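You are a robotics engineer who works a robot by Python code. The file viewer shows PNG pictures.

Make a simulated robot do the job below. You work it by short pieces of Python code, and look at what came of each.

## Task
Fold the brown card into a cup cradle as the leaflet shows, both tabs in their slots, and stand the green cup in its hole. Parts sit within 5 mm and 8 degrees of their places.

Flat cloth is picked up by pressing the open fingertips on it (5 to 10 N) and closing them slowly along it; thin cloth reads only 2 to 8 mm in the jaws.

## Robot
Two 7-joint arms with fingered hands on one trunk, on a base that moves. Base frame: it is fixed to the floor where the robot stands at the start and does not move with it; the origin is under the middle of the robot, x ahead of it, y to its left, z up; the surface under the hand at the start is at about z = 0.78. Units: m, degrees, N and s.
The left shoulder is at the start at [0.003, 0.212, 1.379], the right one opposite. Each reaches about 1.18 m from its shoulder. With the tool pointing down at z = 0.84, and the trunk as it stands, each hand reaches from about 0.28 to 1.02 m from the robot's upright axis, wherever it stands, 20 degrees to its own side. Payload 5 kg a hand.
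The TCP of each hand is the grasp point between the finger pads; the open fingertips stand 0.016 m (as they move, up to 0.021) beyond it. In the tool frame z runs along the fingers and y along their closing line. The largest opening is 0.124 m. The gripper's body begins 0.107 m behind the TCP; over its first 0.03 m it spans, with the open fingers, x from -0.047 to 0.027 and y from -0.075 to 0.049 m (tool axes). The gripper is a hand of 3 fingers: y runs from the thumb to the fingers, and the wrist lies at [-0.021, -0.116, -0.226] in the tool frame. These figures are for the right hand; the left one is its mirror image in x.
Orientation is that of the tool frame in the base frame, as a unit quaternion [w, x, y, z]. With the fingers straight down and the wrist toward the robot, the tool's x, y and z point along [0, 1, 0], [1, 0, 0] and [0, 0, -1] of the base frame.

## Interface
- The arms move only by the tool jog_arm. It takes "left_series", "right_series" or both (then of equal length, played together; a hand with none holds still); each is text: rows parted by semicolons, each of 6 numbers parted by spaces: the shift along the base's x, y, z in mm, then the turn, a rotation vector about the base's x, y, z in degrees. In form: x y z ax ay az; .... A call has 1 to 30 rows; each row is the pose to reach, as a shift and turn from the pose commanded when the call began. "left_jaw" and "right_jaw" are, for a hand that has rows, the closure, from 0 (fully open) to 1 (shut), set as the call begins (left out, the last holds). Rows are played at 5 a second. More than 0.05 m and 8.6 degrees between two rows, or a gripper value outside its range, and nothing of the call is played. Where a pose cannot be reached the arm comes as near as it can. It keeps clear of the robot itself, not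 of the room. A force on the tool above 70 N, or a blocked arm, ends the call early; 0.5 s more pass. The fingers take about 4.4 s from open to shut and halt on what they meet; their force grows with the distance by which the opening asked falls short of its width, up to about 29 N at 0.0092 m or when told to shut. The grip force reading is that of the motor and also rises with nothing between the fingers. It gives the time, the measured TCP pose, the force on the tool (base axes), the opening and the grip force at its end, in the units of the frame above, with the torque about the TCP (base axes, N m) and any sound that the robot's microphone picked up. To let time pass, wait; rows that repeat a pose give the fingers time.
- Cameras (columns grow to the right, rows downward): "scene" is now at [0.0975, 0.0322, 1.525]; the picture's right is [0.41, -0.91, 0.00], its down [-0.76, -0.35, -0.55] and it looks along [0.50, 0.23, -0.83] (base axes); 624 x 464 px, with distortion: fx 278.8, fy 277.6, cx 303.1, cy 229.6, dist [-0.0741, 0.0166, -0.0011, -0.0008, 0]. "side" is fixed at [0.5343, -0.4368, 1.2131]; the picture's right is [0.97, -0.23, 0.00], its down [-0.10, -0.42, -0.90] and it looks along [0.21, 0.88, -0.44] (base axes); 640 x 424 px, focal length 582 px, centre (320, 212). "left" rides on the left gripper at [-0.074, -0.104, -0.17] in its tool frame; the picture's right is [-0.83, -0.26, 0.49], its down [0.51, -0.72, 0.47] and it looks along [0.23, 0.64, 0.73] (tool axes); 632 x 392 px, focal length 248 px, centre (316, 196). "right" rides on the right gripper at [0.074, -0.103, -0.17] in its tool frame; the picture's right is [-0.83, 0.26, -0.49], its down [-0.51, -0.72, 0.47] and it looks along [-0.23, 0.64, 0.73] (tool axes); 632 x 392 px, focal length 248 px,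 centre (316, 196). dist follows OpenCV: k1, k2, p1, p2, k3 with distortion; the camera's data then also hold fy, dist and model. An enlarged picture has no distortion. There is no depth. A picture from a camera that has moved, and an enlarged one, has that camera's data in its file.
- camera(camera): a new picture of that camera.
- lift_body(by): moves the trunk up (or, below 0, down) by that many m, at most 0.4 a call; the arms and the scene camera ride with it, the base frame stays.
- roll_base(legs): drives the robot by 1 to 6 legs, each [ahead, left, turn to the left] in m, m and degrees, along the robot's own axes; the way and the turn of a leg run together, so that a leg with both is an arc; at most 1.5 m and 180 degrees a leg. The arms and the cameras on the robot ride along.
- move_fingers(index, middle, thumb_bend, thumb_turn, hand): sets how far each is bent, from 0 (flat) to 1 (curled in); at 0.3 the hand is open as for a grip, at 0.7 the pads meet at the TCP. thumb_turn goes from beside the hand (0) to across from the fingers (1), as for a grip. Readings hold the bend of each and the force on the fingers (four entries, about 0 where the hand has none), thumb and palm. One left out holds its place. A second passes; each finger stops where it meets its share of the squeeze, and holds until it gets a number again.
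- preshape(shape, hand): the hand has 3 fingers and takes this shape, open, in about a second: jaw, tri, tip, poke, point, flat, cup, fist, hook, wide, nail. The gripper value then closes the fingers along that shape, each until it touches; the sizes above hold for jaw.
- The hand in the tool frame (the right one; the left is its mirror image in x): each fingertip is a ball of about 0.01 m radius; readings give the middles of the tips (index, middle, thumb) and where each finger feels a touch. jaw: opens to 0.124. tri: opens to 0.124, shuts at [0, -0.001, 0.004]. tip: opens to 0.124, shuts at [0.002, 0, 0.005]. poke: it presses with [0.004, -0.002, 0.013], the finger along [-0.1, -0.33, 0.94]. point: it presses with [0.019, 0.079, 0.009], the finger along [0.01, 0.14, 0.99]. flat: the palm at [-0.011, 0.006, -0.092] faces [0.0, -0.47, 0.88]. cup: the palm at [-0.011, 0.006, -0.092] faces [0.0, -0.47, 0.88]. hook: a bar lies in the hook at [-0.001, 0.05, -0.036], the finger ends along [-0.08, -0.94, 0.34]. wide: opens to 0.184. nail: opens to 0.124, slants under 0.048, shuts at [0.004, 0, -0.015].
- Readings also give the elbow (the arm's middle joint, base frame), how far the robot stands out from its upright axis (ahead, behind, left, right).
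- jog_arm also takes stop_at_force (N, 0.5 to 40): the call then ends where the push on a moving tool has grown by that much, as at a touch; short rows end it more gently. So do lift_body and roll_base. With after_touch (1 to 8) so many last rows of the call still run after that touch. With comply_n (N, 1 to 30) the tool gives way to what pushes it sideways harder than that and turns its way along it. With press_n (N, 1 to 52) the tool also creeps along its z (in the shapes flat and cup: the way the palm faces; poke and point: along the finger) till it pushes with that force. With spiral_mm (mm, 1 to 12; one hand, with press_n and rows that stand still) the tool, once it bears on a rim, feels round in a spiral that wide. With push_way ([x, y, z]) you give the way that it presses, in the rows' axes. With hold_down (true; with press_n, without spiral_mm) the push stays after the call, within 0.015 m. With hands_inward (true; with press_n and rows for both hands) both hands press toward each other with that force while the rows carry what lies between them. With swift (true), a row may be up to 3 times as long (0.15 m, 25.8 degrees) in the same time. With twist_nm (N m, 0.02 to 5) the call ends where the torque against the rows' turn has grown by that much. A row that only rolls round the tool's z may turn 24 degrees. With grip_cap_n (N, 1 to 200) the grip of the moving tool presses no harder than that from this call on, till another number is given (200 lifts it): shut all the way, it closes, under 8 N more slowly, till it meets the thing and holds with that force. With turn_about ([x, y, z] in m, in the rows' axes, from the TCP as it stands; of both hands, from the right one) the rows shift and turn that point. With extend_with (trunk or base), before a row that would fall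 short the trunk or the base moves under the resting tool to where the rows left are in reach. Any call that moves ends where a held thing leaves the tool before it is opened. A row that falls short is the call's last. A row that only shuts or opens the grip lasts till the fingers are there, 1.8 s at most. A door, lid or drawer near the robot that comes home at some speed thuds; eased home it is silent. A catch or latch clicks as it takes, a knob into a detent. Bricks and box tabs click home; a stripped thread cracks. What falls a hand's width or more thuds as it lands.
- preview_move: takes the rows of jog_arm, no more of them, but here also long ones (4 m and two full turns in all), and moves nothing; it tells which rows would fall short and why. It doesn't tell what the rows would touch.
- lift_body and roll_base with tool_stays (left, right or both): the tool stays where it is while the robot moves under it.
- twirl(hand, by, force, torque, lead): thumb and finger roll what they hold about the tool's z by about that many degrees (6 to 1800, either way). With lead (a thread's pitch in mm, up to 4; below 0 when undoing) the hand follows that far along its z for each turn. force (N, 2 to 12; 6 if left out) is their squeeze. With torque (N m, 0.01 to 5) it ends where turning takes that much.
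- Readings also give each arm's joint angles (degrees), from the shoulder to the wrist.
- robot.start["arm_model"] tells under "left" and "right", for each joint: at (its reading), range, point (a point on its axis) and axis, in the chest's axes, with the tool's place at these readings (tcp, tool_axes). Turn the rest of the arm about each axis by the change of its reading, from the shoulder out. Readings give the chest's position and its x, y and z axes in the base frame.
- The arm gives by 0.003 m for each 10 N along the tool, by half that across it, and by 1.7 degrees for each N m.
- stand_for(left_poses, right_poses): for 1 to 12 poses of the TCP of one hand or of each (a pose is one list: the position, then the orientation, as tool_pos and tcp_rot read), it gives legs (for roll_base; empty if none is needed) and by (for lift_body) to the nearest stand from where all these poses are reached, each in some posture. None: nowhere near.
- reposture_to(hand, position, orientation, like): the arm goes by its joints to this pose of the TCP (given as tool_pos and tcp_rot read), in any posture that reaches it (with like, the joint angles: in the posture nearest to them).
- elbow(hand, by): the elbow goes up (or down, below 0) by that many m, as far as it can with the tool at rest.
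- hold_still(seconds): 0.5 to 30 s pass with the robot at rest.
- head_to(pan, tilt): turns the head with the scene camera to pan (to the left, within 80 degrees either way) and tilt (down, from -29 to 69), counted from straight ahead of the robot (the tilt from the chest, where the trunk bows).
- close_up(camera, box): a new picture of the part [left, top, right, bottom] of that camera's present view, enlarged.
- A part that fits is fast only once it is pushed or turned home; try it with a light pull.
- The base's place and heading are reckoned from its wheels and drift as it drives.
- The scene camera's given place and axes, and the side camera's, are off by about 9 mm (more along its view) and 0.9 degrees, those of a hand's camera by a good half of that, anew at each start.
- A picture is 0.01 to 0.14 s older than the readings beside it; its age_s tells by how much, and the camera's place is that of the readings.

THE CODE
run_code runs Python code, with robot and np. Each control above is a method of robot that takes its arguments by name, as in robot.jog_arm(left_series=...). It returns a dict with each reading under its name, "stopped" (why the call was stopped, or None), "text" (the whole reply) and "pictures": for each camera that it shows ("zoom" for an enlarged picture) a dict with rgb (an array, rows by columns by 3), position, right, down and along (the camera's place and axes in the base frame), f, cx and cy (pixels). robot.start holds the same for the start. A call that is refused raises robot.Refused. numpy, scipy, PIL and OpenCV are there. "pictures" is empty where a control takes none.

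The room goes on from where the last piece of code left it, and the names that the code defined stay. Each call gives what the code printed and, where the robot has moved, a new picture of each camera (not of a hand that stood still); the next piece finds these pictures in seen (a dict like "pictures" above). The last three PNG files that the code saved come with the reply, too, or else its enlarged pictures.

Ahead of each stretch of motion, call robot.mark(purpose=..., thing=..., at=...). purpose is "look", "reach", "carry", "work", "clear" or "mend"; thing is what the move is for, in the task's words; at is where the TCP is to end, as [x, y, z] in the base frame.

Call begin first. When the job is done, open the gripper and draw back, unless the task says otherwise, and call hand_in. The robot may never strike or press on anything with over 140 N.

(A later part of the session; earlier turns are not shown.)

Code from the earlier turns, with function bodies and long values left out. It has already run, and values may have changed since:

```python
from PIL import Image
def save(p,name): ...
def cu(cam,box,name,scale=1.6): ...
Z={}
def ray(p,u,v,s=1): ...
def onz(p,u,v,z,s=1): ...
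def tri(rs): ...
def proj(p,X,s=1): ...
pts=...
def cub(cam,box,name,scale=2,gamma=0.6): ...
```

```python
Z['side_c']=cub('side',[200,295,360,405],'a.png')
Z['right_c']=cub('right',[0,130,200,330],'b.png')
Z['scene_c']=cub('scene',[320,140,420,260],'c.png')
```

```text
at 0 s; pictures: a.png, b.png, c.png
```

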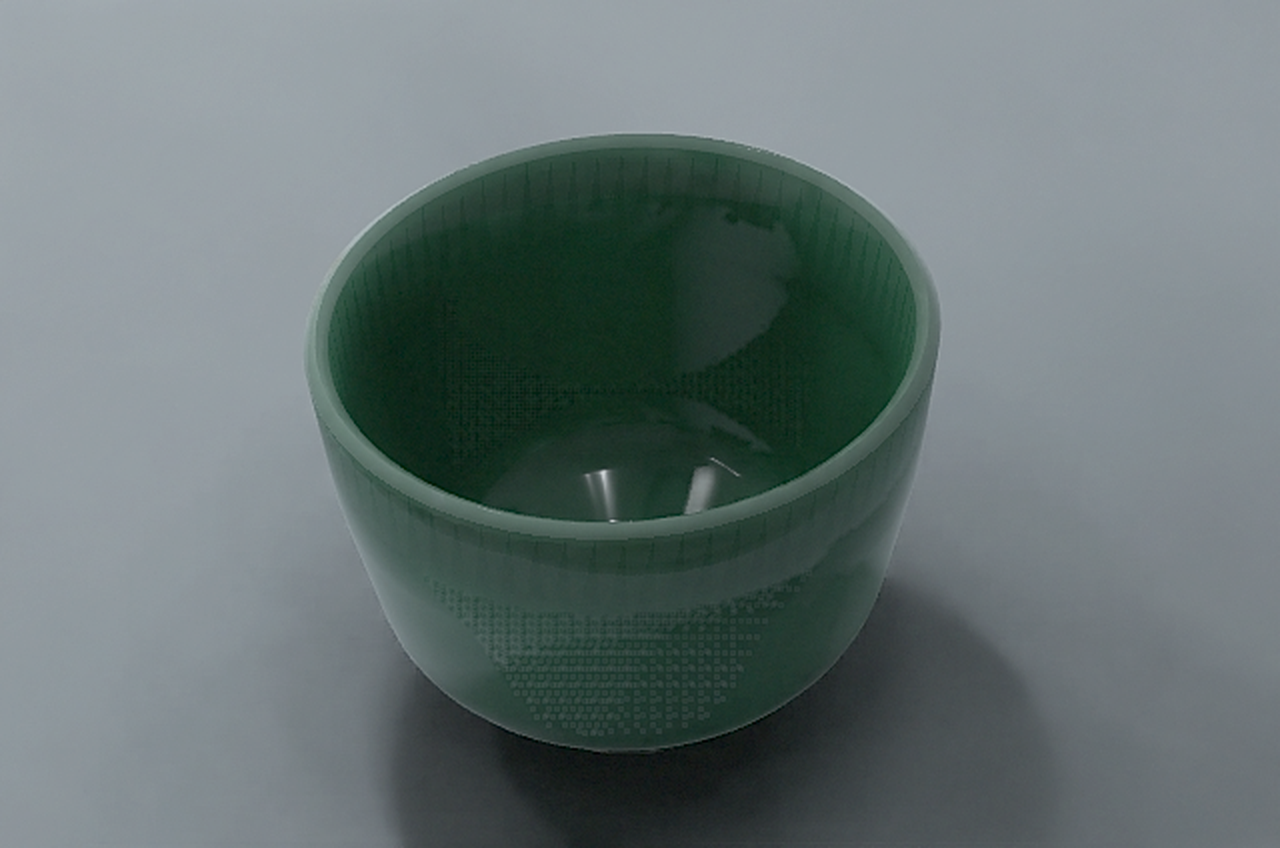

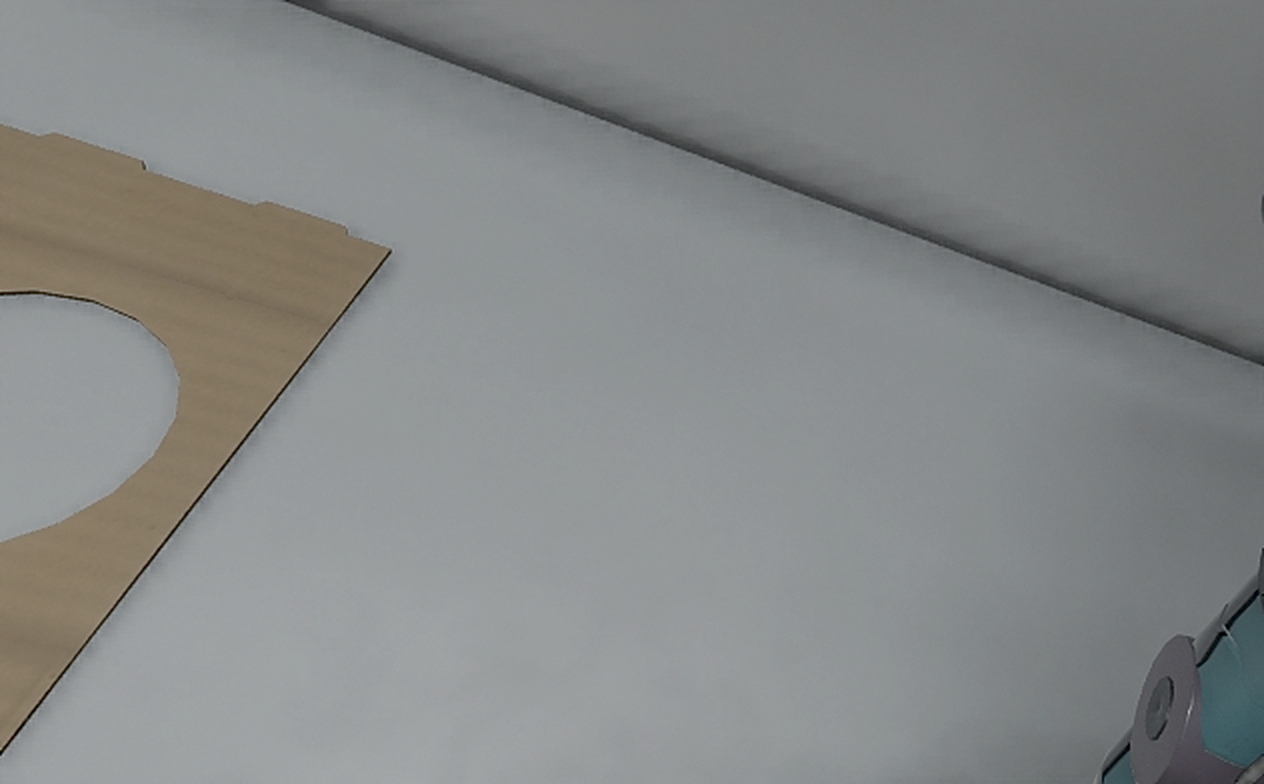

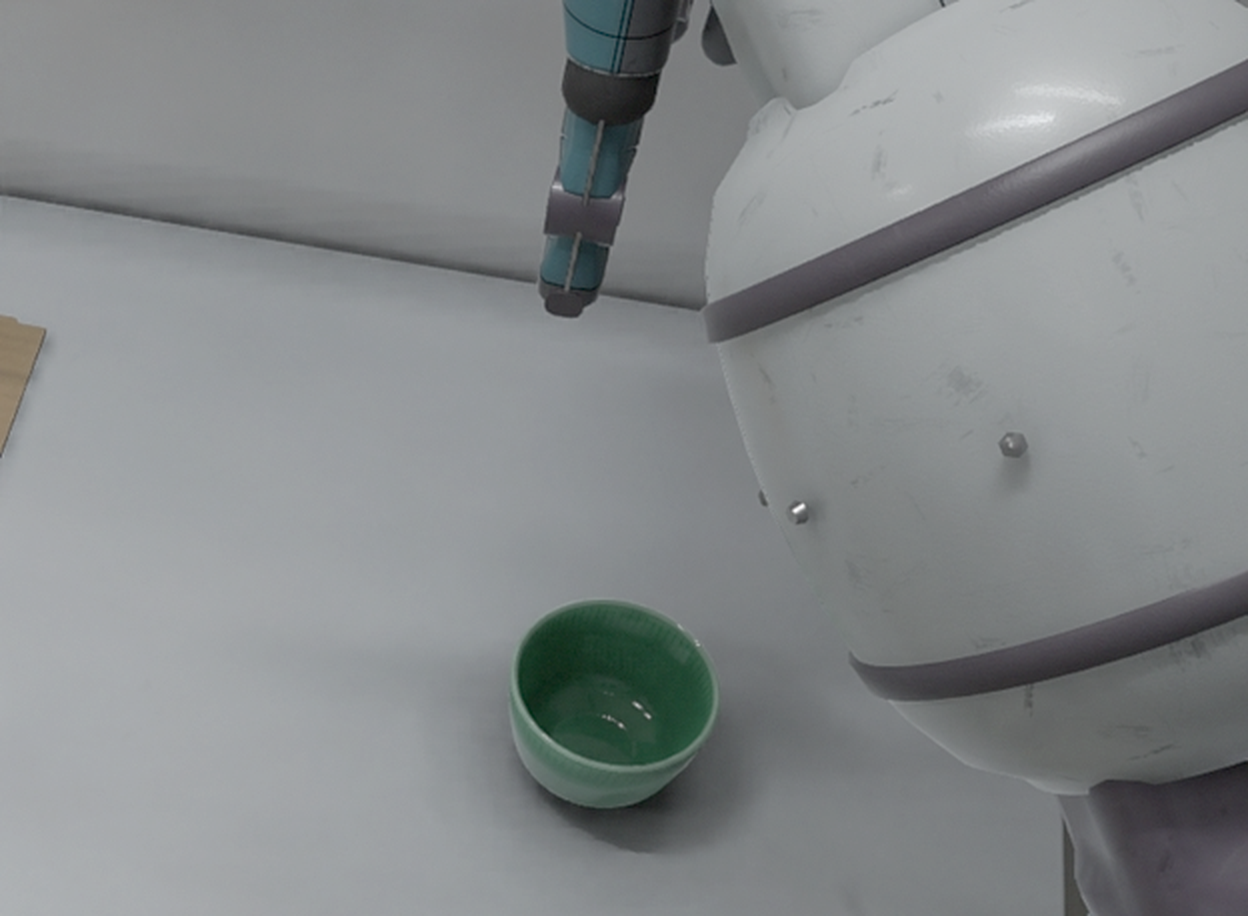

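```python
from scipy.spatial.transform import Rotation as Rot
from scipy.optimize import least_squares
def Rq(q): return Rot.from_quat([q[1],q[2],q[3],q[0]]).as_matrix()
def qR(R):
    q=Rot.from_matrix(R).as_quat(); return [q[3],q[0],q[1],q[2]]
def tips(r,h): return np.array(r[h+'_tool_pos'])+np.array(r[h+'_fingertips'])@Rq(r[h+'_tcp_rot']).T
S=robot.start
for k in Z: Z[k]['cam']=k.split('_')[0]
CAL={c:np.zeros(6) for c in ['scene','side','left','right']}
def corr(p,cal=None):
    c=(CAL if cal is None else cal)[p['cam']]
    R=np.array([p['right'],p['down'],p['along']]).T
    q=dict(p); q['position']=np.array(p['position'])+R@c[:3]
    R2=R@Rot.from_rotvec(c[3:]).as_matrix()
    q['right'],q['down'],q['along']=R2.T
    return q
tR=tips(S,'right');tL=tips(S,'left')
known=[('side_h',(231,724),tR[2]),('side_h',(968,703),tR[1]),('side_h',(915,658),tR[0]),
('right_h',(563,203),tR[0]),('right_h',(614,236),tR[1]),('right_h',(458,630),tR[2]),
('left_h',(675,221),tL[0]),('left_h',(621,254),tL[1]),('left_h',(783,678),tL[2]),
('scene_c',(569,281),tR[2])]
for k,uv,X in known: print(k,uv,proj(Z[k],X,2))
obs=[]
for n in ['nearL','nearR','farL','farR','slotL_outer_far','slotR_outer_far','slotL_inner_far','slotR_inner_far']:
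    for c,uv in pts[n].items(): obs.append((n,c,uv))
obs.append(('farR','right_c',(390,250)))
names=sorted(set(o[0] for o in obs))
rimobs=[('side_c',uv) for uv in [(305,350),(941,325),(630,133),(620,539),(400,210),(860,208),(400,481),(850,464)]]+[('scene_c',uv) for uv in [(511,675),(718,697),(606,600),(625,771)]]+[('right_h',uv) for uv in [(289,735),(395,623),(469,715),(325,658)]]
free=[('stand','scene',(364,492)),('stand','side',(396,321)),('ltop','scene',(93,39)),('ltop','left',(298,245))]
cams=list(CAL)
def unpack(x):
    cal={c:x[6*i:6*i+6] for i,c in enumerate(cams)}
    z=x[24];P={n:np.r_[x[25+2*i:27+2*i],z] for i,n in enumerate(names)}
    k=25+2*len(names)
    return cal,P,x[k:k+4],{'stand':x[k+4:k+7],'ltop':x[k+7:k+10]}
def res(x):
    cal,P,cup,F=unpack(x);r=[]
    for c in cams:
        s=(0.006,0.55) if c in('scene','side') else (0.0035,0.32)
        r+=list(cal[c][:3]/s[0]/np.array([1,1,1.5]))+list(cal[c][3:]/np.radians(s[1]))
    for n,c,uv in obs: r+=list((proj(corr(Z[c],cal),P[n],2)-uv)/1.5)
    for n,c,uv in free: r+=list((proj(corr(Z[c],cal),F[n],2)-uv)/2.5)
    for k,uv,X in known:
        o,d=ray(corr(Z[k],cal),*uv,2); r+=list(np.cross(X-o,d)/0.001)
    for k,uv in rimobs: r.append((np.linalg.norm(onz(corr(Z[k],cal),*uv,cup[2],2)[:2]-cup[:2])-cup[3])/0.0007)
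    return np.array(r)
x0=np.r_[np.zeros(24),0.782,np.concatenate([onz(Z['side'],*pts[n]['side'],0.782,2)[:2] for n in names]),0.6,0.03,0.84,0.042,0.4955,0.4557,0.785,0.464,0.46,1.037]
so=least_squares(res,x0,x_scale=0.001)
cal,P,cup,F=unpack(so.x);CAL.update(cal)
sd=np.sqrt(np.diag(np.linalg.inv(so.jac.T@so.jac)))
print(so.cost,len(so.fun)-len(x0));print({c:np.r_[v[:3]*1000,np.degrees(v[3:])] for c,v in cal.items()});print(P,cup,F,sd[24:]*1000)
```

```text
side_h (231, 724) [246.1136 727.1937]
side_h (968, 703) [982.769  715.9991]
side_h (915, 658) [931.2137 665.7598]
right_h (563, 203) [562.3462 211.6773]
right_h (614, 236) [615.7026 248.493 ]
right_h (458, 630) [464.472  647.2784]
left_h (675, 221) [686.0492 220.0586]
left_h (621, 254) [631.7762 257.4723]
left_h (783, 678) [797.0222 672.7227]
scene_c (569, 281) [586.3348 251.9854]
23.789176962512606 77
{'scene': array([ 3.1849, -5.7687, -0.7102,  0.3077,  0.0487,  0.2709]), 'side': array([-0.9165, -5.7031,  4.6159, -0.6557,  0.4465,  0.1515]), 'left': array([ 1.5539,  0.8088, -1.8678,  0.2775,  0.5877,  0.0447]), 'right': array([ 2.4898,  3.4723, -1.9812, -0.0242, -0.4922,  0.1473])}
{'farL': array([0.7142, 0.4684, 0.7817]), 'farR': array([0.7343, 0.3542, 0.7817]), 'nearL': array([0.4149, 0.4144, 0.7817]), 'nearR': array([0.4356, 0.3007, 0.7817]), 'slotL_inner_far': array([0.4384, 0.3754, 0.7817]), 'slotL_outer_far': array([0.4332, 0.4045, 0.7817]), 'slotR_inner_far': array([0.4438, 0.3454, 0.7817]), 'slotR_outer_far': array([0.4488, 0.3162, 0.7817])} [0.6069 0.0409 0.8366 0.0413] {'stand': array([0.5064, 0.4589, 0.7817]), 'ltop': array([0.4659, 0.4581, 1.0427])} [1.5966 1.4142 1.4034 1.2716 1.232  1.0713 1.1416 1.0099 1.06   1.0398 1.092  1.0588 1.1244 1.0222 1.0687 1.0073 1.0555 0.7323 0.811  0.9006 0.2171 1.3046
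 1.8669 2.1565 1.6513 0.8037 1.7925]
at 0 s; pictures: none, as the robot has not moved
```

```python
import cv2
O=(P['nearL']+P['nearR'])/2; d=(P['farL']+P['farR'])/2-O; U=d/np.linalg.norm(d); W=np.array([0,0,1.]); V=np.cross(W,U)
print(O,U,np.degrees(np.arctan2(U[1],U[0])),np.linalg.norm(d))
CF=np.array([U,V,W]).T
def c2b(c): return O+CF@np.array(c)/1000
def b2c(X): return (np.array(X)-O)@CF*1000
for n in P: print(n,b2c(P[n]))
def rect(p,u0,u1,v0,v1,w=0,s=4):
    p=corr(p)
    uu,vv=np.meshgrid(np.arange(u0,u1,1/s),np.arange(v1,v0,-1/s))
    X=O+(uu[...,None]*U+vv[...,None]*V+w*W)/1000-p['position']
    z=X@p['along']
    return cv2.remap(np.asarray(p['rgb']).astype('uint8'),(p['cx']+p['f']*(X@p['right'])/z).astype('f4'),(p['cy']+p['f']*(X@p['down'])/z).astype('f4'),cv2.INTER_CUBIC)
ims=[rect(Z[k],-10,315,-65,65) for k in ['scene','side']]
im=np.vstack(ims).copy()
for u in range(0,311,10):
    for y in (0,520,1030): cv2.line(im,((u+10)*4,y-10),((u+10)*4,y+(20 if u%50==0 else 10)),(255,0,0),1)
Image.fromarray(im).save('a.png')
for I in ims:
    g=I[np.r_[45:85,435:475]].mean((0,2)); g=np.convolve(g,np.ones(25)/25,'same')
    for a,b in[(110,135),(148,170),(255,280)]:
        i=np.argmin(g[(a+10)*4:(b+10)*4]);print(a+i/4,end=' ')
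    m=(I[...,0].astype(int)-I[...,2])>10
    print(np.where(np.diff(m[260].astype(int)))[0]/4-10,np.where(np.diff(m[140].astype(int)))[0]/4-10,np.where(np.diff(m[380].astype(int)))[0]/4-10,65-np.where(np.diff(m[:,(214+10)*4].astype(int)))[0]/4)
def und(p,u,v):
    K=np.array([[p['f'],0,p['cx']],[0,p['fy'],p['cy']],[0,0,1]]);return cv2.undistortPoints(np.array([[[u,v]]],float),K,p['dist'],P=K)[0,0]
ps=dict(S['pictures']['scene']);ps['cam']='scene';ps=corr(ps)
for n,uv in dict(nearedge1=(200,289),nearedge2=(427,341),right=(428,260),wall1=(200,150),wall2=(360,176),leafBR=(205,266),leafBL=(100,223)).items():
    X=onz(ps,*und(ps,*uv),0.779);print(n,X,b2c(X))
print('wall',b2c(onz(corr(Z['right_c']),290,2,0.779,2)),b2c(onz(corr(Z['right_c']),1260,364,0.779,2)))
print(b2c(F['stand']),b2c(F['ltop']),b2c(cup[:3]))
Z['side_s']=cub('side',[105,222,165,282],'b.png');Z['side_s']['cam']='side'
Z['side_t']=cub('side',[280,190,340,245],'c.png');Z['side_t']['cam']='side'
```

```text
[0.4252 0.3576 0.7817] [0.9842 0.177  0.    ] 10.192839970085927 0.3038029963521443
farL [303.9944  57.9489   0.    ]
farR [303.6116 -57.9489   0.    ]
nearL [-0.0915 57.7628  0.    ]
nearR [  0.0915 -57.7628   0.    ]
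slotL_inner_far [16.16 15.24  0.  ]
slotL_outer_far [16.144  44.7846  0.    ]
slotR_inner_far [ 16.1085 -15.2065   0.    ]
slotR_outer_far [ 15.9036 -44.8485   0.    ]
124.0 159.5 270.5 [ -0.75 173.75 255.25 304.5 ] [ -0.75  11.75  15.5  187.   242.   307.5 ] [ -0.75  11.75  15.5  187.5  242.   307.5 ] [ 58.5   41.   -40.75 -58.25]
123.5 159.25 270.25 [ -0.5  173.25 255.75 303.75] [ -0.5   11.    15.75 187.   241.75 306.75] [ -0.75  11.    15.75 187.   242.25 306.75] [ 58.25  41.25 -40.75 -58.  ]
nearedge1 [0.2508 0.4231 0.779 ] [-160.0741   95.3942   -2.6621]
nearedge2 [ 0.3716 -0.2004  0.779 ] [-151.5835 -539.6806   -2.6621]
right [ 0.6131 -0.1566  0.779 ] [  93.8786 -539.3122   -2.6621]
wall1 [0.7447 0.7826 0.779 ] [389.599  361.8327  -2.6621]
wall2 [0.8669 0.1434 0.779 ] [ 396.804  -288.9423   -2.6621]
leafBR [0.3181 0.4527 0.779 ] [-88.5762 112.5846  -2.6621]
leafBL [0.2998 0.8815 0.779 ] [-30.7699 537.9226  -2.6621]
wall [391.2135  24.1019  -2.6621] [ 396.8802 -425.8335   -2.6621]
[97.8266 85.3898  0.0421] [ 57.8614  91.7887 261.0193] [ 122.7153 -343.8397   54.897 ]
at 0 s; pictures: a.png, b.png, c.png
```

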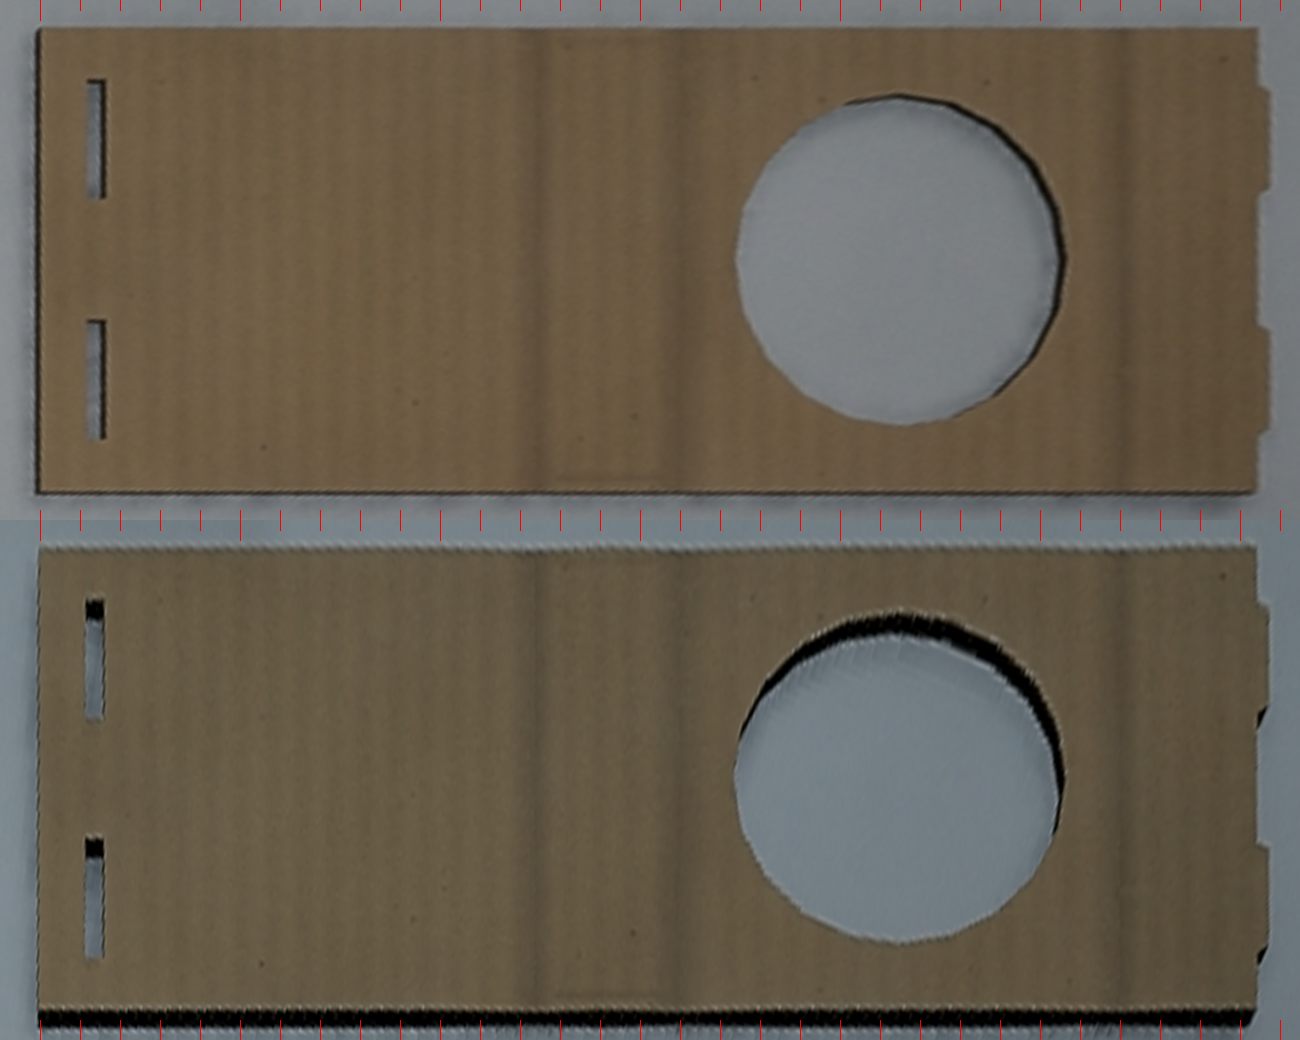

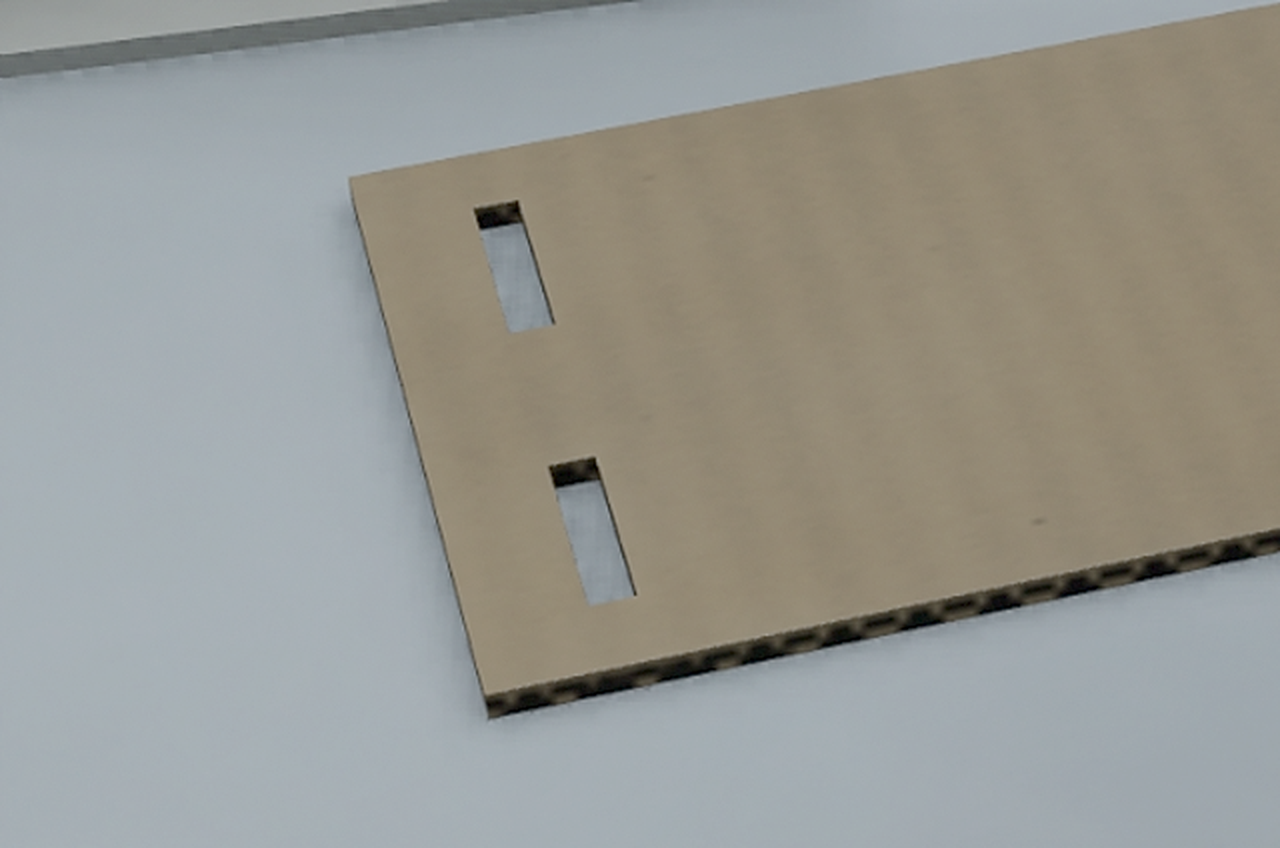

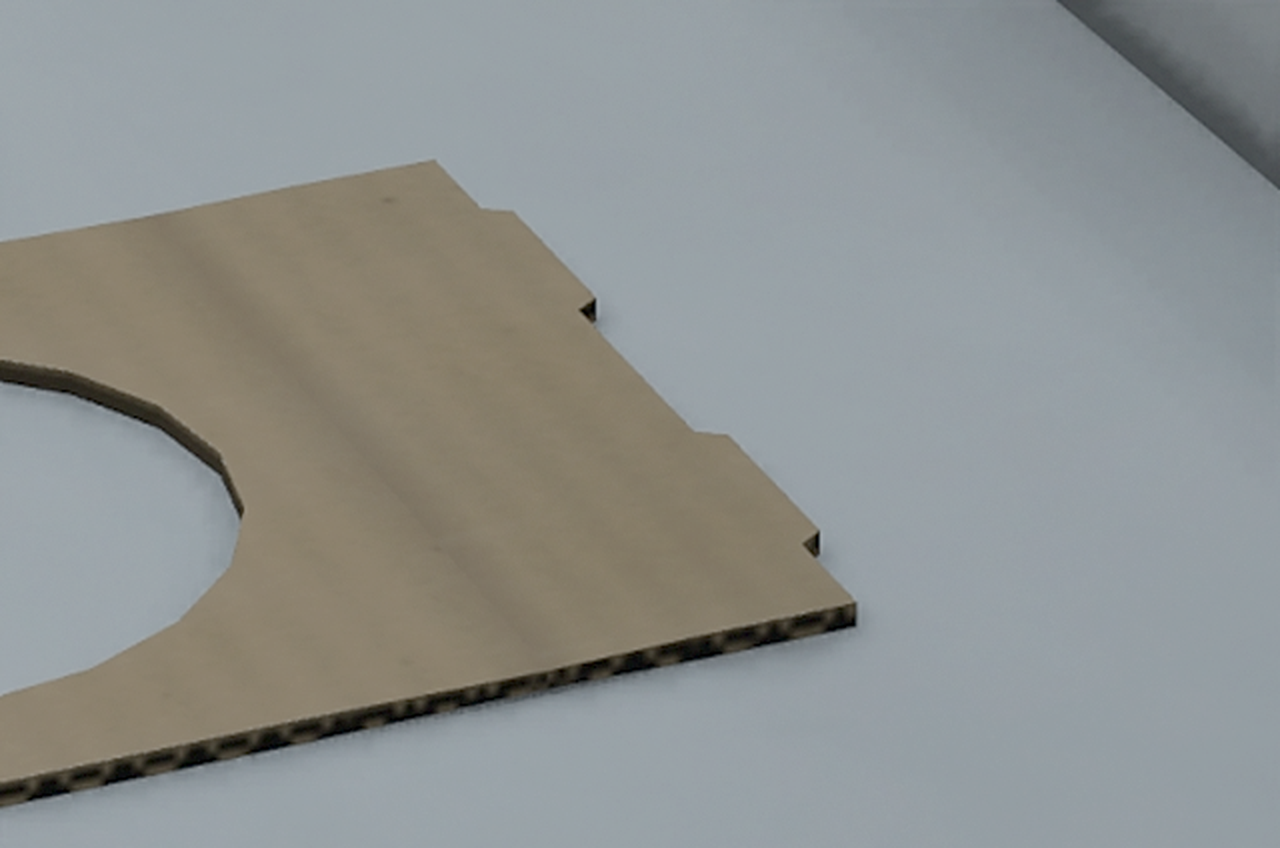

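```python
from scipy.spatial.transform import Slerp
from scipy.interpolate import PchipInterpolator
CMD={h:(np.array(S[h+'_tool_pos']),Rq(S[h+'_tcp_rot'])) for h in('left','right')}
last=S
def frame(y,z):
    z=np.array(z,float);z/=np.linalg.norm(z);y=np.array(y,float);y=y-z*(y@z);y/=np.linalg.norm(y);return np.array([np.cross(y,z),y,z]).T
def rv(a,deg): return Rot.from_rotvec(np.array(a)*np.radians(deg)).as_matrix()
def rows(h,poses,start=None):
    p0,R0=start or CMD[h]
    return '; '.join(' '.join('%.2f'%x for x in np.r_[(p-p0)*1000,np.degrees(Rot.from_matrix(R@R0.T).as_rotvec())]) for p,R in poses)
def path(h,way,n,ease=True,start=None,ts=None):
    way=[start or CMD[h]]+list(way)
    if ts is None:
        d=[max(np.linalg.norm(b[0]-a[0])/0.05,np.degrees(Rot.from_matrix(b[1]@a[1].T).magnitude())/8.6,1e-3) for a,b in zip(way,way[1:])]
        ts=np.r_[0,np.cumsum(d)];ts/=ts[-1]
    s=np.arange(1,n+1)/n
    if ease: s=0.45*s+0.55*(3*s**2-2*s**3)
    s=np.clip(s,0,1)
    Pp=PchipInterpolator(ts,np.array([w[0] for w in way]))(s);Rr=Slerp(ts,Rot.from_matrix([w[1] for w in way]))(s).as_matrix()
    return list(zip(Pp,Rr))
def show(r,hs=('left','right')):
    print('t',r.get('clock'),'stopped',r.get('stopped'),{k:v for k,v in r.items() if k not in S})
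    for h in hs:
        print(h,'tcp',b2c(r[h+'_tool_pos']).round(1),'cmd',b2c(CMD[h][0]).round(1),'rot err',(np.degrees(Rot.from_matrix(Rq(r[h+'_tcp_rot'])@CMD[h][1].T).as_rotvec())@CF).round(1),'F',(np.array(r[h+'_force'])@CF).round(1),'open',r[h+'_opening'],'grip',r[h+'_grip_force'],'ff',r[h+'_finger forces'],'bend',r[h+'_bend'])
        print('   tips',b2c(tips(r,h)).round(1).tolist(),'elbow',b2c(r[h+'_elbow']).round(),'q',r[h+'_joint angles'])
def go(left=None,right=None,**kw):
    global last
    a={}
    if left: a['left_series']=rows('left',left)
    if right: a['right_series']=rows('right',right)
    r=robot.jog_arm(**a,**kw);last=r
    if left: CMD['left']=left[-1]
    if right: CMD['right']=right[-1]
    show(r);return r
def resync(h,r=None,comp=True):
    r=r or last
    R=Rq(r[h+'_tcp_rot']);f=R.T@np.array(r[h+'_force'])
    CMD[h]=(np.array(r[h+'_tool_pos'])-(R@(f*np.array([.00015,.00015,.0003])) if comp else 0),CMD[h][1])
RL=frame(U,-W); RR=frame(V,-W)
PT=np.array([-0.019,0.078,-0.001])
Lhover=c2b([32,3,60])-RL@PT
pl=path('left',[(CMD['left'][0]+[0,-0.02,0.03],CMD['left'][1]),(c2b([-30,25,285]),RL),(Lhover,RL)],22,ts=[0,0.12,0.5,1])
pr=path('right',[(c2b([214.7,-75,130]),rv(W,-15)@RR),(c2b([214.7,-49.5,55]),RR)],22)
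print(robot.preview_move(left_series=rows('left',pl),right_series=rows('right',pr)))
def hinge1(th,p,R):
    H=c2b([124.3,0,-1.5]);Q=rv(-V,th);return (H+Q@(p-H),Q@R)
e=np.radians(38);RS=frame(U,V*np.cos(e)-W*np.sin(e))
test=[pr[10],pr[-1],(c2b([214.7,-49.5,0]),RR)]+[hinge1(t,c2b([214.7,-49.5,0]),RR) for t in(20,40,60)]+[(c2b([90,-150,120]),frame(U+V,-W)),(c2b([70,-100,60]),RS),(c2b([70,-45,22]),RS)]
print(robot.preview_move(right_series=rows('right',test))['text'])
test=[pl[5],pl[-1]]+[(c2b(c)-RL@PT,RL) for c in([32,3,10],[32,3,200],[240,-10,150],[135,0,170],[-10,0,60],[0,0,15],[25,0,45])]
print(robot.preview_move(left_series=rows('left',test))['text'])
print([b2c(p).round().tolist() for p,R in pl])
```

```text
{'stopped': None, 'text': 'left hand would fall short: row 10, 11, 12, 13, 14, 15, 16 (row 10: joint 4 at its end (1 is at the shoulder); short by 0.023 m and 2.0 degrees; another posture of the arm reaches the last pose; with extend_with the robot looks for a place from which the rows are in reach)\nleft fingertips at the last pose, as now bent (base frame): [[0.447, 0.373, 0.837], [0.443, 0.398, 0.836], [0.305, 0.357, 0.838]]\nright fingertips at the last pose, as now bent (base frame): [[0.624, 0.416, 0.832], [0.648, 0.421, 0.831], [0.658, 0.277, 0.835]]', 'left hand would fall short': 'row 10, 11, 12, 13, 14, 15, 16 (row 10: joint 4 at its end (1 is at the shoulder); short by 0.023 m and 2.0 degrees; another posture of the arm reaches the last pose; with extend_with the robot looks for a place from which the rows are in reach)', 'left fingertips at the last pose, as now bent (base frame)': [[0.447, 0.373, 0.837], [0.443, 0.398, 0.836], [0.305, 0.357, 0.838]], 'right fingertips at the last pose, as now bent (base frame)': [[0.624, 0.416, 0.832], [0.648, 0.421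, 0.831], [0.658, 0.277, 0.835]], 'pictures': {}}
every row is in reach
right fingertips at the last pose, as now bent (base frame): [[0.57, 0.348, 0.808], [0.574, 0.333, 0.788], [0.431, 0.315, 0.802]]
left hand would fall short: row 4 (row 4: joint 4 at its end (1 is at the shoulder); short by 0.016 m and 0.0 degrees; another posture of the arm reaches the last pose; with extend_with the robot looks for a place from which the rows are in reach)
left fingertips at the last pose, as now bent (base frame): [[0.441, 0.369, 0.822], [0.437, 0.394, 0.821], [0.299, 0.353, 0.823]]
[[37.0, 182.0, 280.0], [36.0, 177.0, 290.0], [35.0, 171.0, 299.0], [34.0, 163.0, 302.0], [29.0, 149.0, 301.0], [21.0, 128.0, 300.0], [11.0, 103.0, 299.0], [-2.0, 76.0, 296.0], [-14.0, 51.0, 293.0], [-24.0, 33.0, 289.0], [-30.0, 25.0, 285.0], [-33.0, 24.0, 277.0], [-36.0, 24.0, 263.0], [-38.0, 23.0, 244.0], [-40.0, 23.0, 222.0], [-42.0, 22.0, 196.0], [-44.0, 22.0, 170.0], [-45.0, 22.0, 143.0], [-45.0, 22.0, 118.0], [-46.0, 22.0, 95.0], [-46.0, 22.0, 75.0], [-46.0, 22.0, 59.0]]
at 0 s; pictures: scene, side
```

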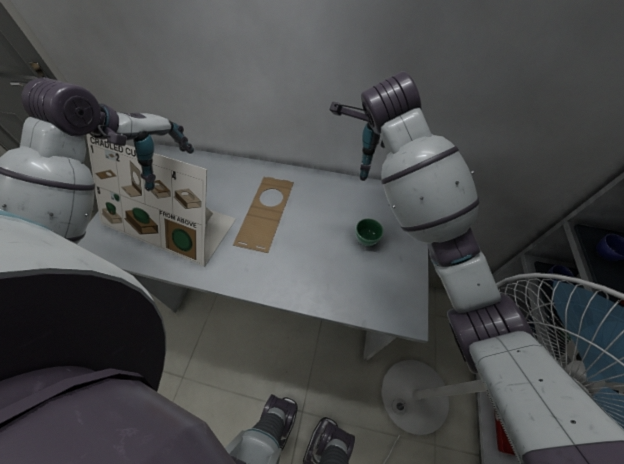

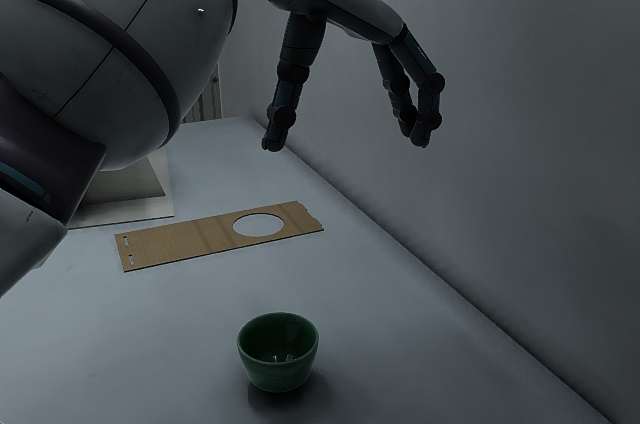

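```python
pl=path('left',[(CMD['left'][0]+[0,-0.015,0.028],CMD['left'][1]),(c2b([42,25,288]),RL),(c2b([15,0,190]),RL),(Lhover,RL)],24,ts=[0,0.1,0.45,0.7,1])
pr=path('right',[(c2b([214.7,-75,130]),rv(W,-15)@RR),(c2b([214.7,-49.5,45]),RR)],24)
t=robot.preview_move(left_series=rows('left',pl),right_series=rows('right',pr))['text'];print(t)
if 'short' not in t:
    robot.mark(purpose='reach',thing='brown card',at=pr[-1][0].tolist())
    r=go(pl,pr)
    if not r['stopped']:
        robot.preshape(shape='point',hand='left')
        last=robot.preshape(shape='nail',hand='right');show(last);print(last['text'])
```

```text
every row is in reach
left fingertips at the last pose, as now bent (base frame): [[0.447, 0.373, 0.837], [0.443, 0.398, 0.836], [0.305, 0.357, 0.838]]
right fingertips at the last pose, as now bent (base frame): [[0.624, 0.416, 0.822], [0.648, 0.421, 0.821], [0.658, 0.277, 0.825]]
t 5.5 stopped None {"left joints allow a turn about the tool's z of": [240.0, -60.0], "right joints allow a turn about the tool's z of": [130.0, -20.0], 'the right forearm leant on something, up to 6 N': ''}
left tcp [-46.4  20.9  60.7] cmd [-46.  22.  59.] rot err [ 0.   0.  -0.2] F [ 0.2  0.1 -0.1] open 0.1236 grip 0.0 ff [0.1, 0.1, 0.0, 0.0, 0.1, 0.1] bend [0.3, 0.3, 0.3, 0.97]
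   tips [[25.4, 11.6, 56.7], [24.8, 36.2, 56.1], [-117.8, 20.6, 57.5]] elbow [-579.  182.  212.] q [-22.7, 26.9, 11.4, 133.1, 16.6, -68.8, 21.7]
right tcp [214.8 -49.3  43.8] cmd [214.7 -49.5  45. ] rot err [ 0.   0.  -0.1] F [-0.1 -1.6 -0.3] open 0.1236 grip 0.1 ff [0.0, 0.0, 0.1, 0.1, 0.1, 0.0] bend [0.3, 0.3, 0.3, 0.97]
   tips [[205.1, 21.3, 40.3], [231.1, 21.9, 38.2], [214.9, -121.2, 42.1]] elbow [ -91. -443.  379.] q [68.0, -9.9, -82.3, 43.8, 92.7, -54.8, -58.5]
t 8.0 stopped None {}
left tcp [-47.8  20.6  59.4] cmd [-46.  22.  59.] rot err [-0.  -0.2 -0.2] F [ 0.7  0.4 -0.3] open 0.0001 grip 0.0 ff [0.1, 0.1, 0.0, 0.1, 0.0, 0.0] bend [0.28, 1.0, 0.99, 0.87]
   tips [[30.4, 2.2, 60.0], [-56.9, 34.7, 129.6], [-11.1, -3.0, 91.8]] elbow [-579.  182.  212.] q [-22.8, 26.8, 11.4, 133.1, 16.6, -68.7, 21.7]
right tcp [215.  -49.3  44.2] cmd [214.7 -49.5  45. ] rot err [ 0.   0.  -0.1] F [-0.2 -0.2  0.1] open 0.1163 grip 0.1 ff [0.0, 0.0, 0.1, 0.1, 0.1, 0.0] bend [0.31, 0.92, 0.3, 0.97]
   tips [[214.1, 22.3, 41.6], [227.9, -54.0, 98.6], [215.1, -121.2, 42.5]] elbow [ -91. -443.  379.] q [68.0, -9.8, -82.3, 43.9, 92.6, -54.8, -58.3]
clock: 8.0
left_tool_pos: [0.3745, 0.3694, 0.8411]
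left_tcp_rot: [0.001, 0.643, 0.766, 0.001]
left_force: [0.6, 0.5, -0.3]
left_ft_torque: [0.01, 0.01, -0.01]
left_opening: 0.0001
left_grip_force: 0.0
left_shape: point
left_bend: [0.28, 1.0, 0.99, 0.87]
left_finger forces: [0.1, 0.1, 0.0, 0.1, 0.0, 0.0]
left_fingertips: [[-0.0181, 0.0783, -0.0003], [0.014, -0.0089, -0.0702], [-0.0235, 0.0369, -0.0323]]
left_joint angles: [-22.8, 26.8, 11.4, 133.1, 16.6, -68.7, 21.7]
left_elbow: [-0.1771, 0.4337, 0.9941]
right_tool_pos: [0.6456, 0.3471, 0.8259]
right_tcp_rot: [0.0, -0.088, 0.996, 0.0]
right_force: [-0.2, -0.2, 0.1]
right_ft_torque: [-0.02, 0.0, -0.03]
right_opening: 0.1163
right_grip_force: 0.1
right_shape: nail
right_bend: [0.31, 0.92, 0.3, 0.97]
right_finger forces: [0.0, 0.0, 0.1, 0.1, 0.1, 0.0]
right_fingertips: [[0.0011, 0.0716, 0.0026], [-0.0129, -0.0047, -0.0544], [-0.0002, -0.0719, 0.0017]]
right_joint angles: [68.0, -9.8, -82.3, 43.9, 92.6, -54.8, -58.3]
right_elbow: [0.4144, -0.094, 1.1607]
trunk travel left (down, up): [-0.563, 0.0]
robot x, y, heading: [0.0004, -0.003, -0.2]
stands out: [0.755, 0.26, 0.517, 0.288]
chest position: [-0.0165, 0.0009, 1.3811]
chest axes: [[0.9931, 0.0, -0.1175], [0.0, 1.0, 0.0], [0.1175, 0.0, 0.9931]]
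head pan, tilt: [24.5, 56.5]
at 8 s; pictures: scene, right, left, side
```

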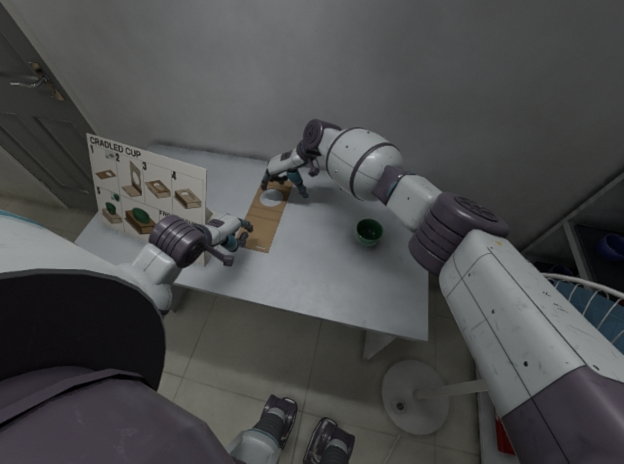

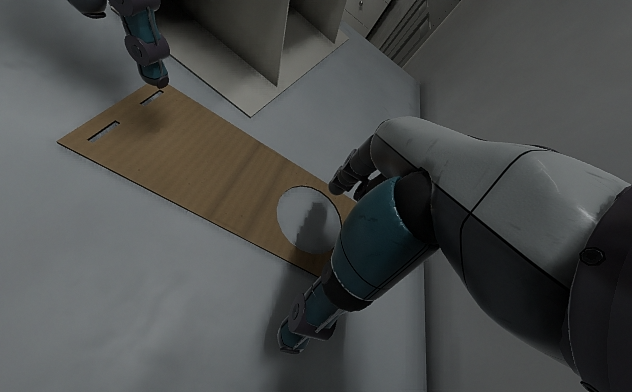

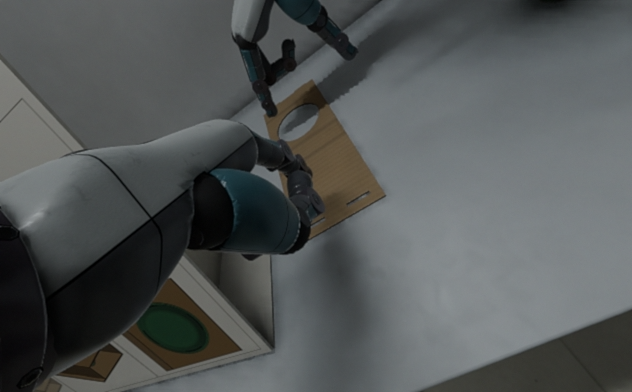

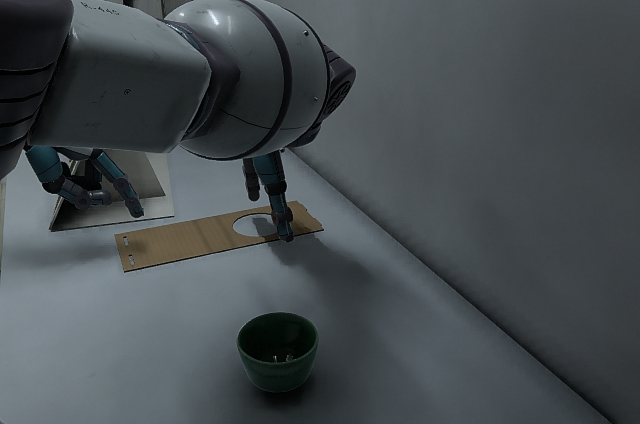

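```python
def card_model(t1=0,t2=0,t3=0,du=0,dv=0,yaw=0):
    # polylines in card mm coords; hinges at mid-plane
    L=[];hw=57.9
    def fr(o,a): 
        a=np.radians(a);return lambda s,v,n:np.array([o[0]+s*np.cos(a)-n*np.sin(a),v,o[2]+s*np.sin(a)+n*np.cos(a)])
    fB=fr([0,0,-1.5],0);f1=fr(fB(124.4,0,0),t1);f2=fr(f1(35,0,0),t1+t2);f3=fr(f2(110.8,0,0),t1+t2+t3)
    for n in(1.5,-1.5):
        for f,l in((fB,124.4),(f1,35),(f2,110.8)):
            L.append([f(0,-hw,n),f(l,-hw,n),f(l,hw,n),f(0,hw,n),f(0,-hw,n)])
        L.append([f3(s,v,n) for s,v in[(0,-hw),(33.5,-hw),(33.5,-44),(36.5,-42.5),(36.5,-17.5),(33.5,-16),(33.5,16),(36.5,17.5),(36.5,42.5),(33.5,44),(33.5,hw),(0,hw)]])
        L.append([f2(55.4+41.2*np.cos(a),41.2*np.sin(a),n) for a in np.linspace(0,2*np.pi,41)])
    for s in(1,-1): L.append([fB(a,s*b,1.5) for a,b in[(11.3,15.2),(16,15.2),(16,44.8),(11.3,44.8),(11.3,15.2)]])
    Q=rv([0,0,1],yaw)
    return [np.array(l)@Q.T+[du,dv,0] for l in L],(fB,f1,f2,f3)
def look(cam,box,name,model=None,scale=2,gamma=0.65,marks=()):
    p=robot.close_up(camera=cam,box=box)['pictures']['zoom'];p['cam']=cam;p=corr(p)
    a=(255*(np.asarray(p['rgb'])/255.)**gamma).astype('uint8')
    a=cv2.resize(a,None,fx=scale,fy=scale,interpolation=cv2.INTER_CUBIC)
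    if model is not None:
        for l in card_model(*model)[0]:
            q=np.array([proj(p,c2b(x),scale) for x in l])
            cv2.polylines(a,[(q*8).astype(np.int32)],False,(255,40,40),1,cv2.LINE_AA,3)
    for m in marks:
        q=proj(p,m,scale);rr=0.01*p['f']*scale/((m-p['position'])@p['along'])
        if rr>0: cv2.circle(a,tuple(int(x) for x in q),int(rr),(0,255,255),1,cv2.LINE_AA)
    Image.fromarray(a).save(name);return p
def alltips(): return list(tips(last,'left'))+list(tips(last,'right'))
p1=look('right',[40,50,400,290],'a.png',(0,0,0),marks=alltips())
p2=look('left',[230,20,420,250],'b.png',(0,0,0),marks=alltips())
look('scene',[80,125,220,275],'c.png');
```

```text
at 11 s; pictures: a.png, b.png, c.png
```

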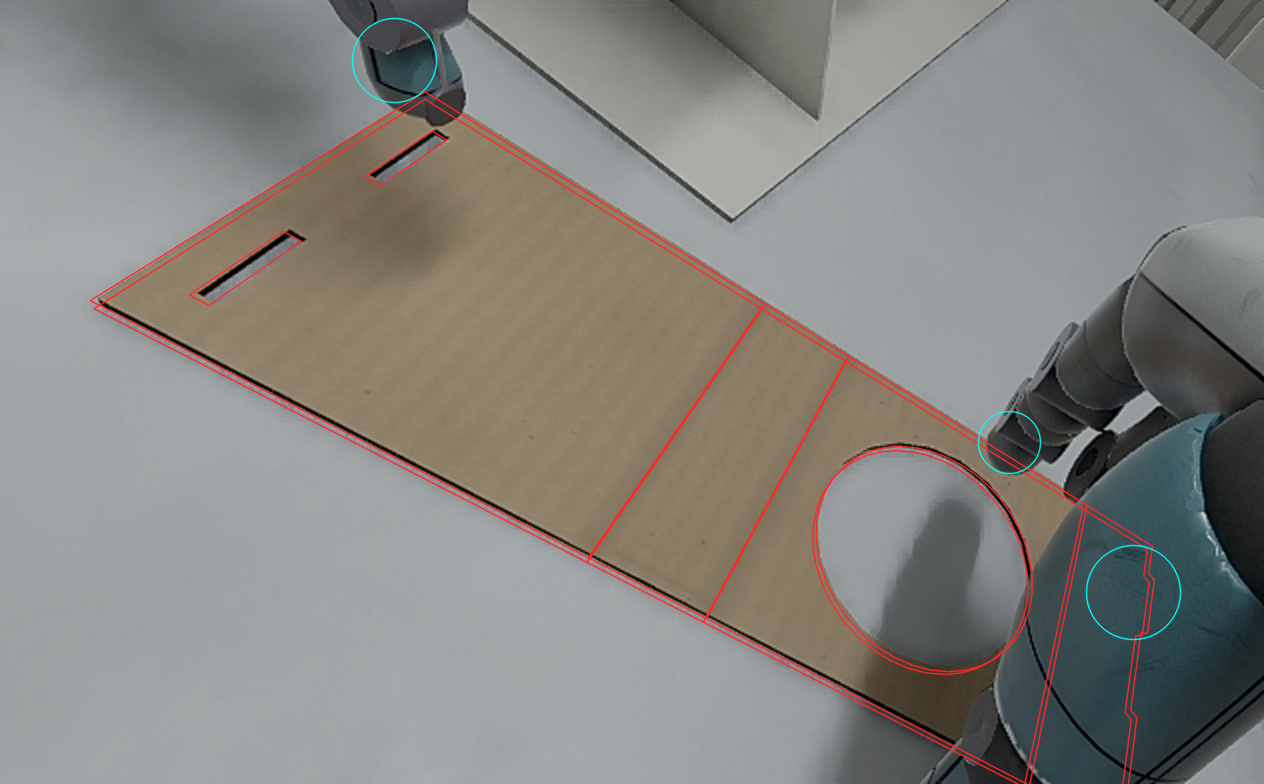

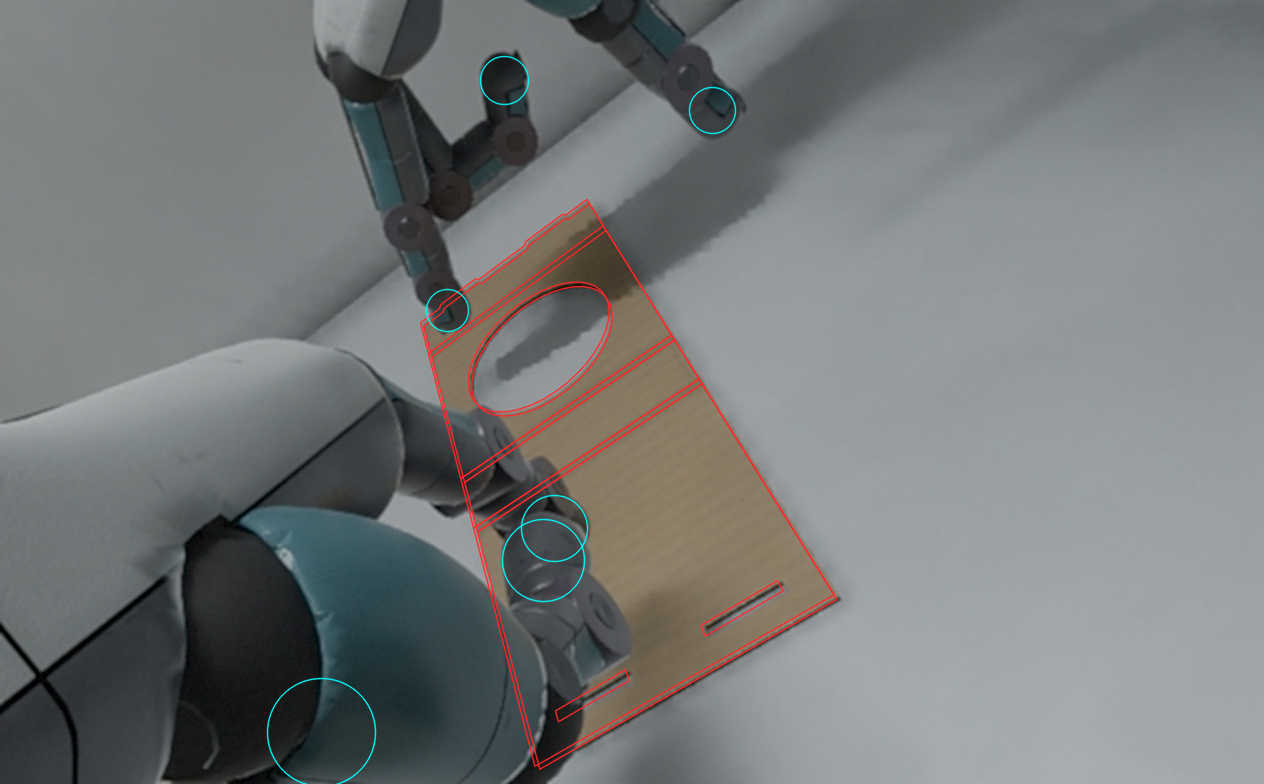

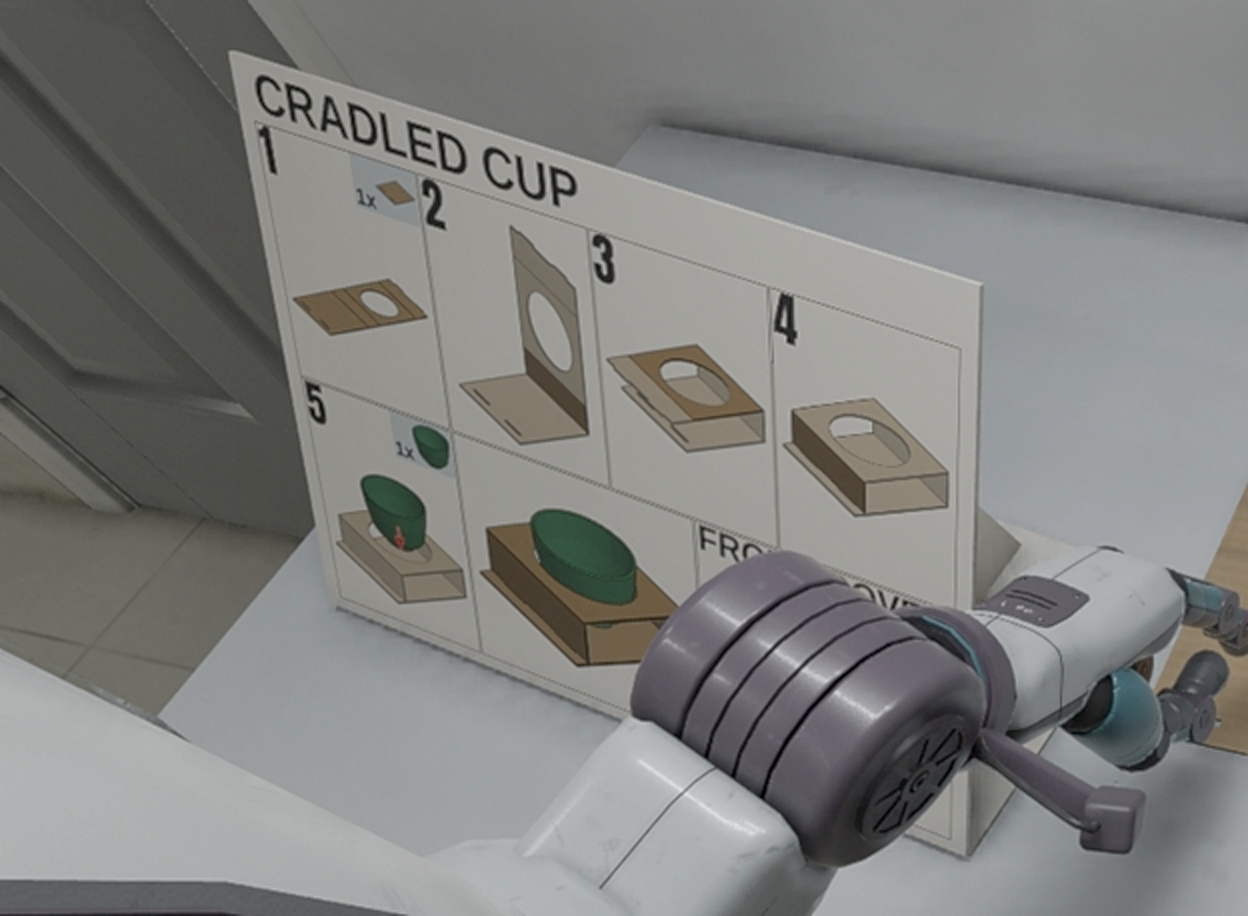

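```python
r=robot.camera(camera='side');print(r.keys(), r['text'][:300])
look('side',[20,140,180,260],'a.png',(0,0,0),marks=alltips())
look('side',[220,140,340,260],'b.png',(0,0,0),marks=alltips())
look('scene',[200,150,330,270],'c.png',(0,0,0),marks=alltips());
```

```text
dict_keys(['stopped', 'text', 'taken', 'pictures']) taken
at 14 s; pictures: a.png, b.png, c.png
```

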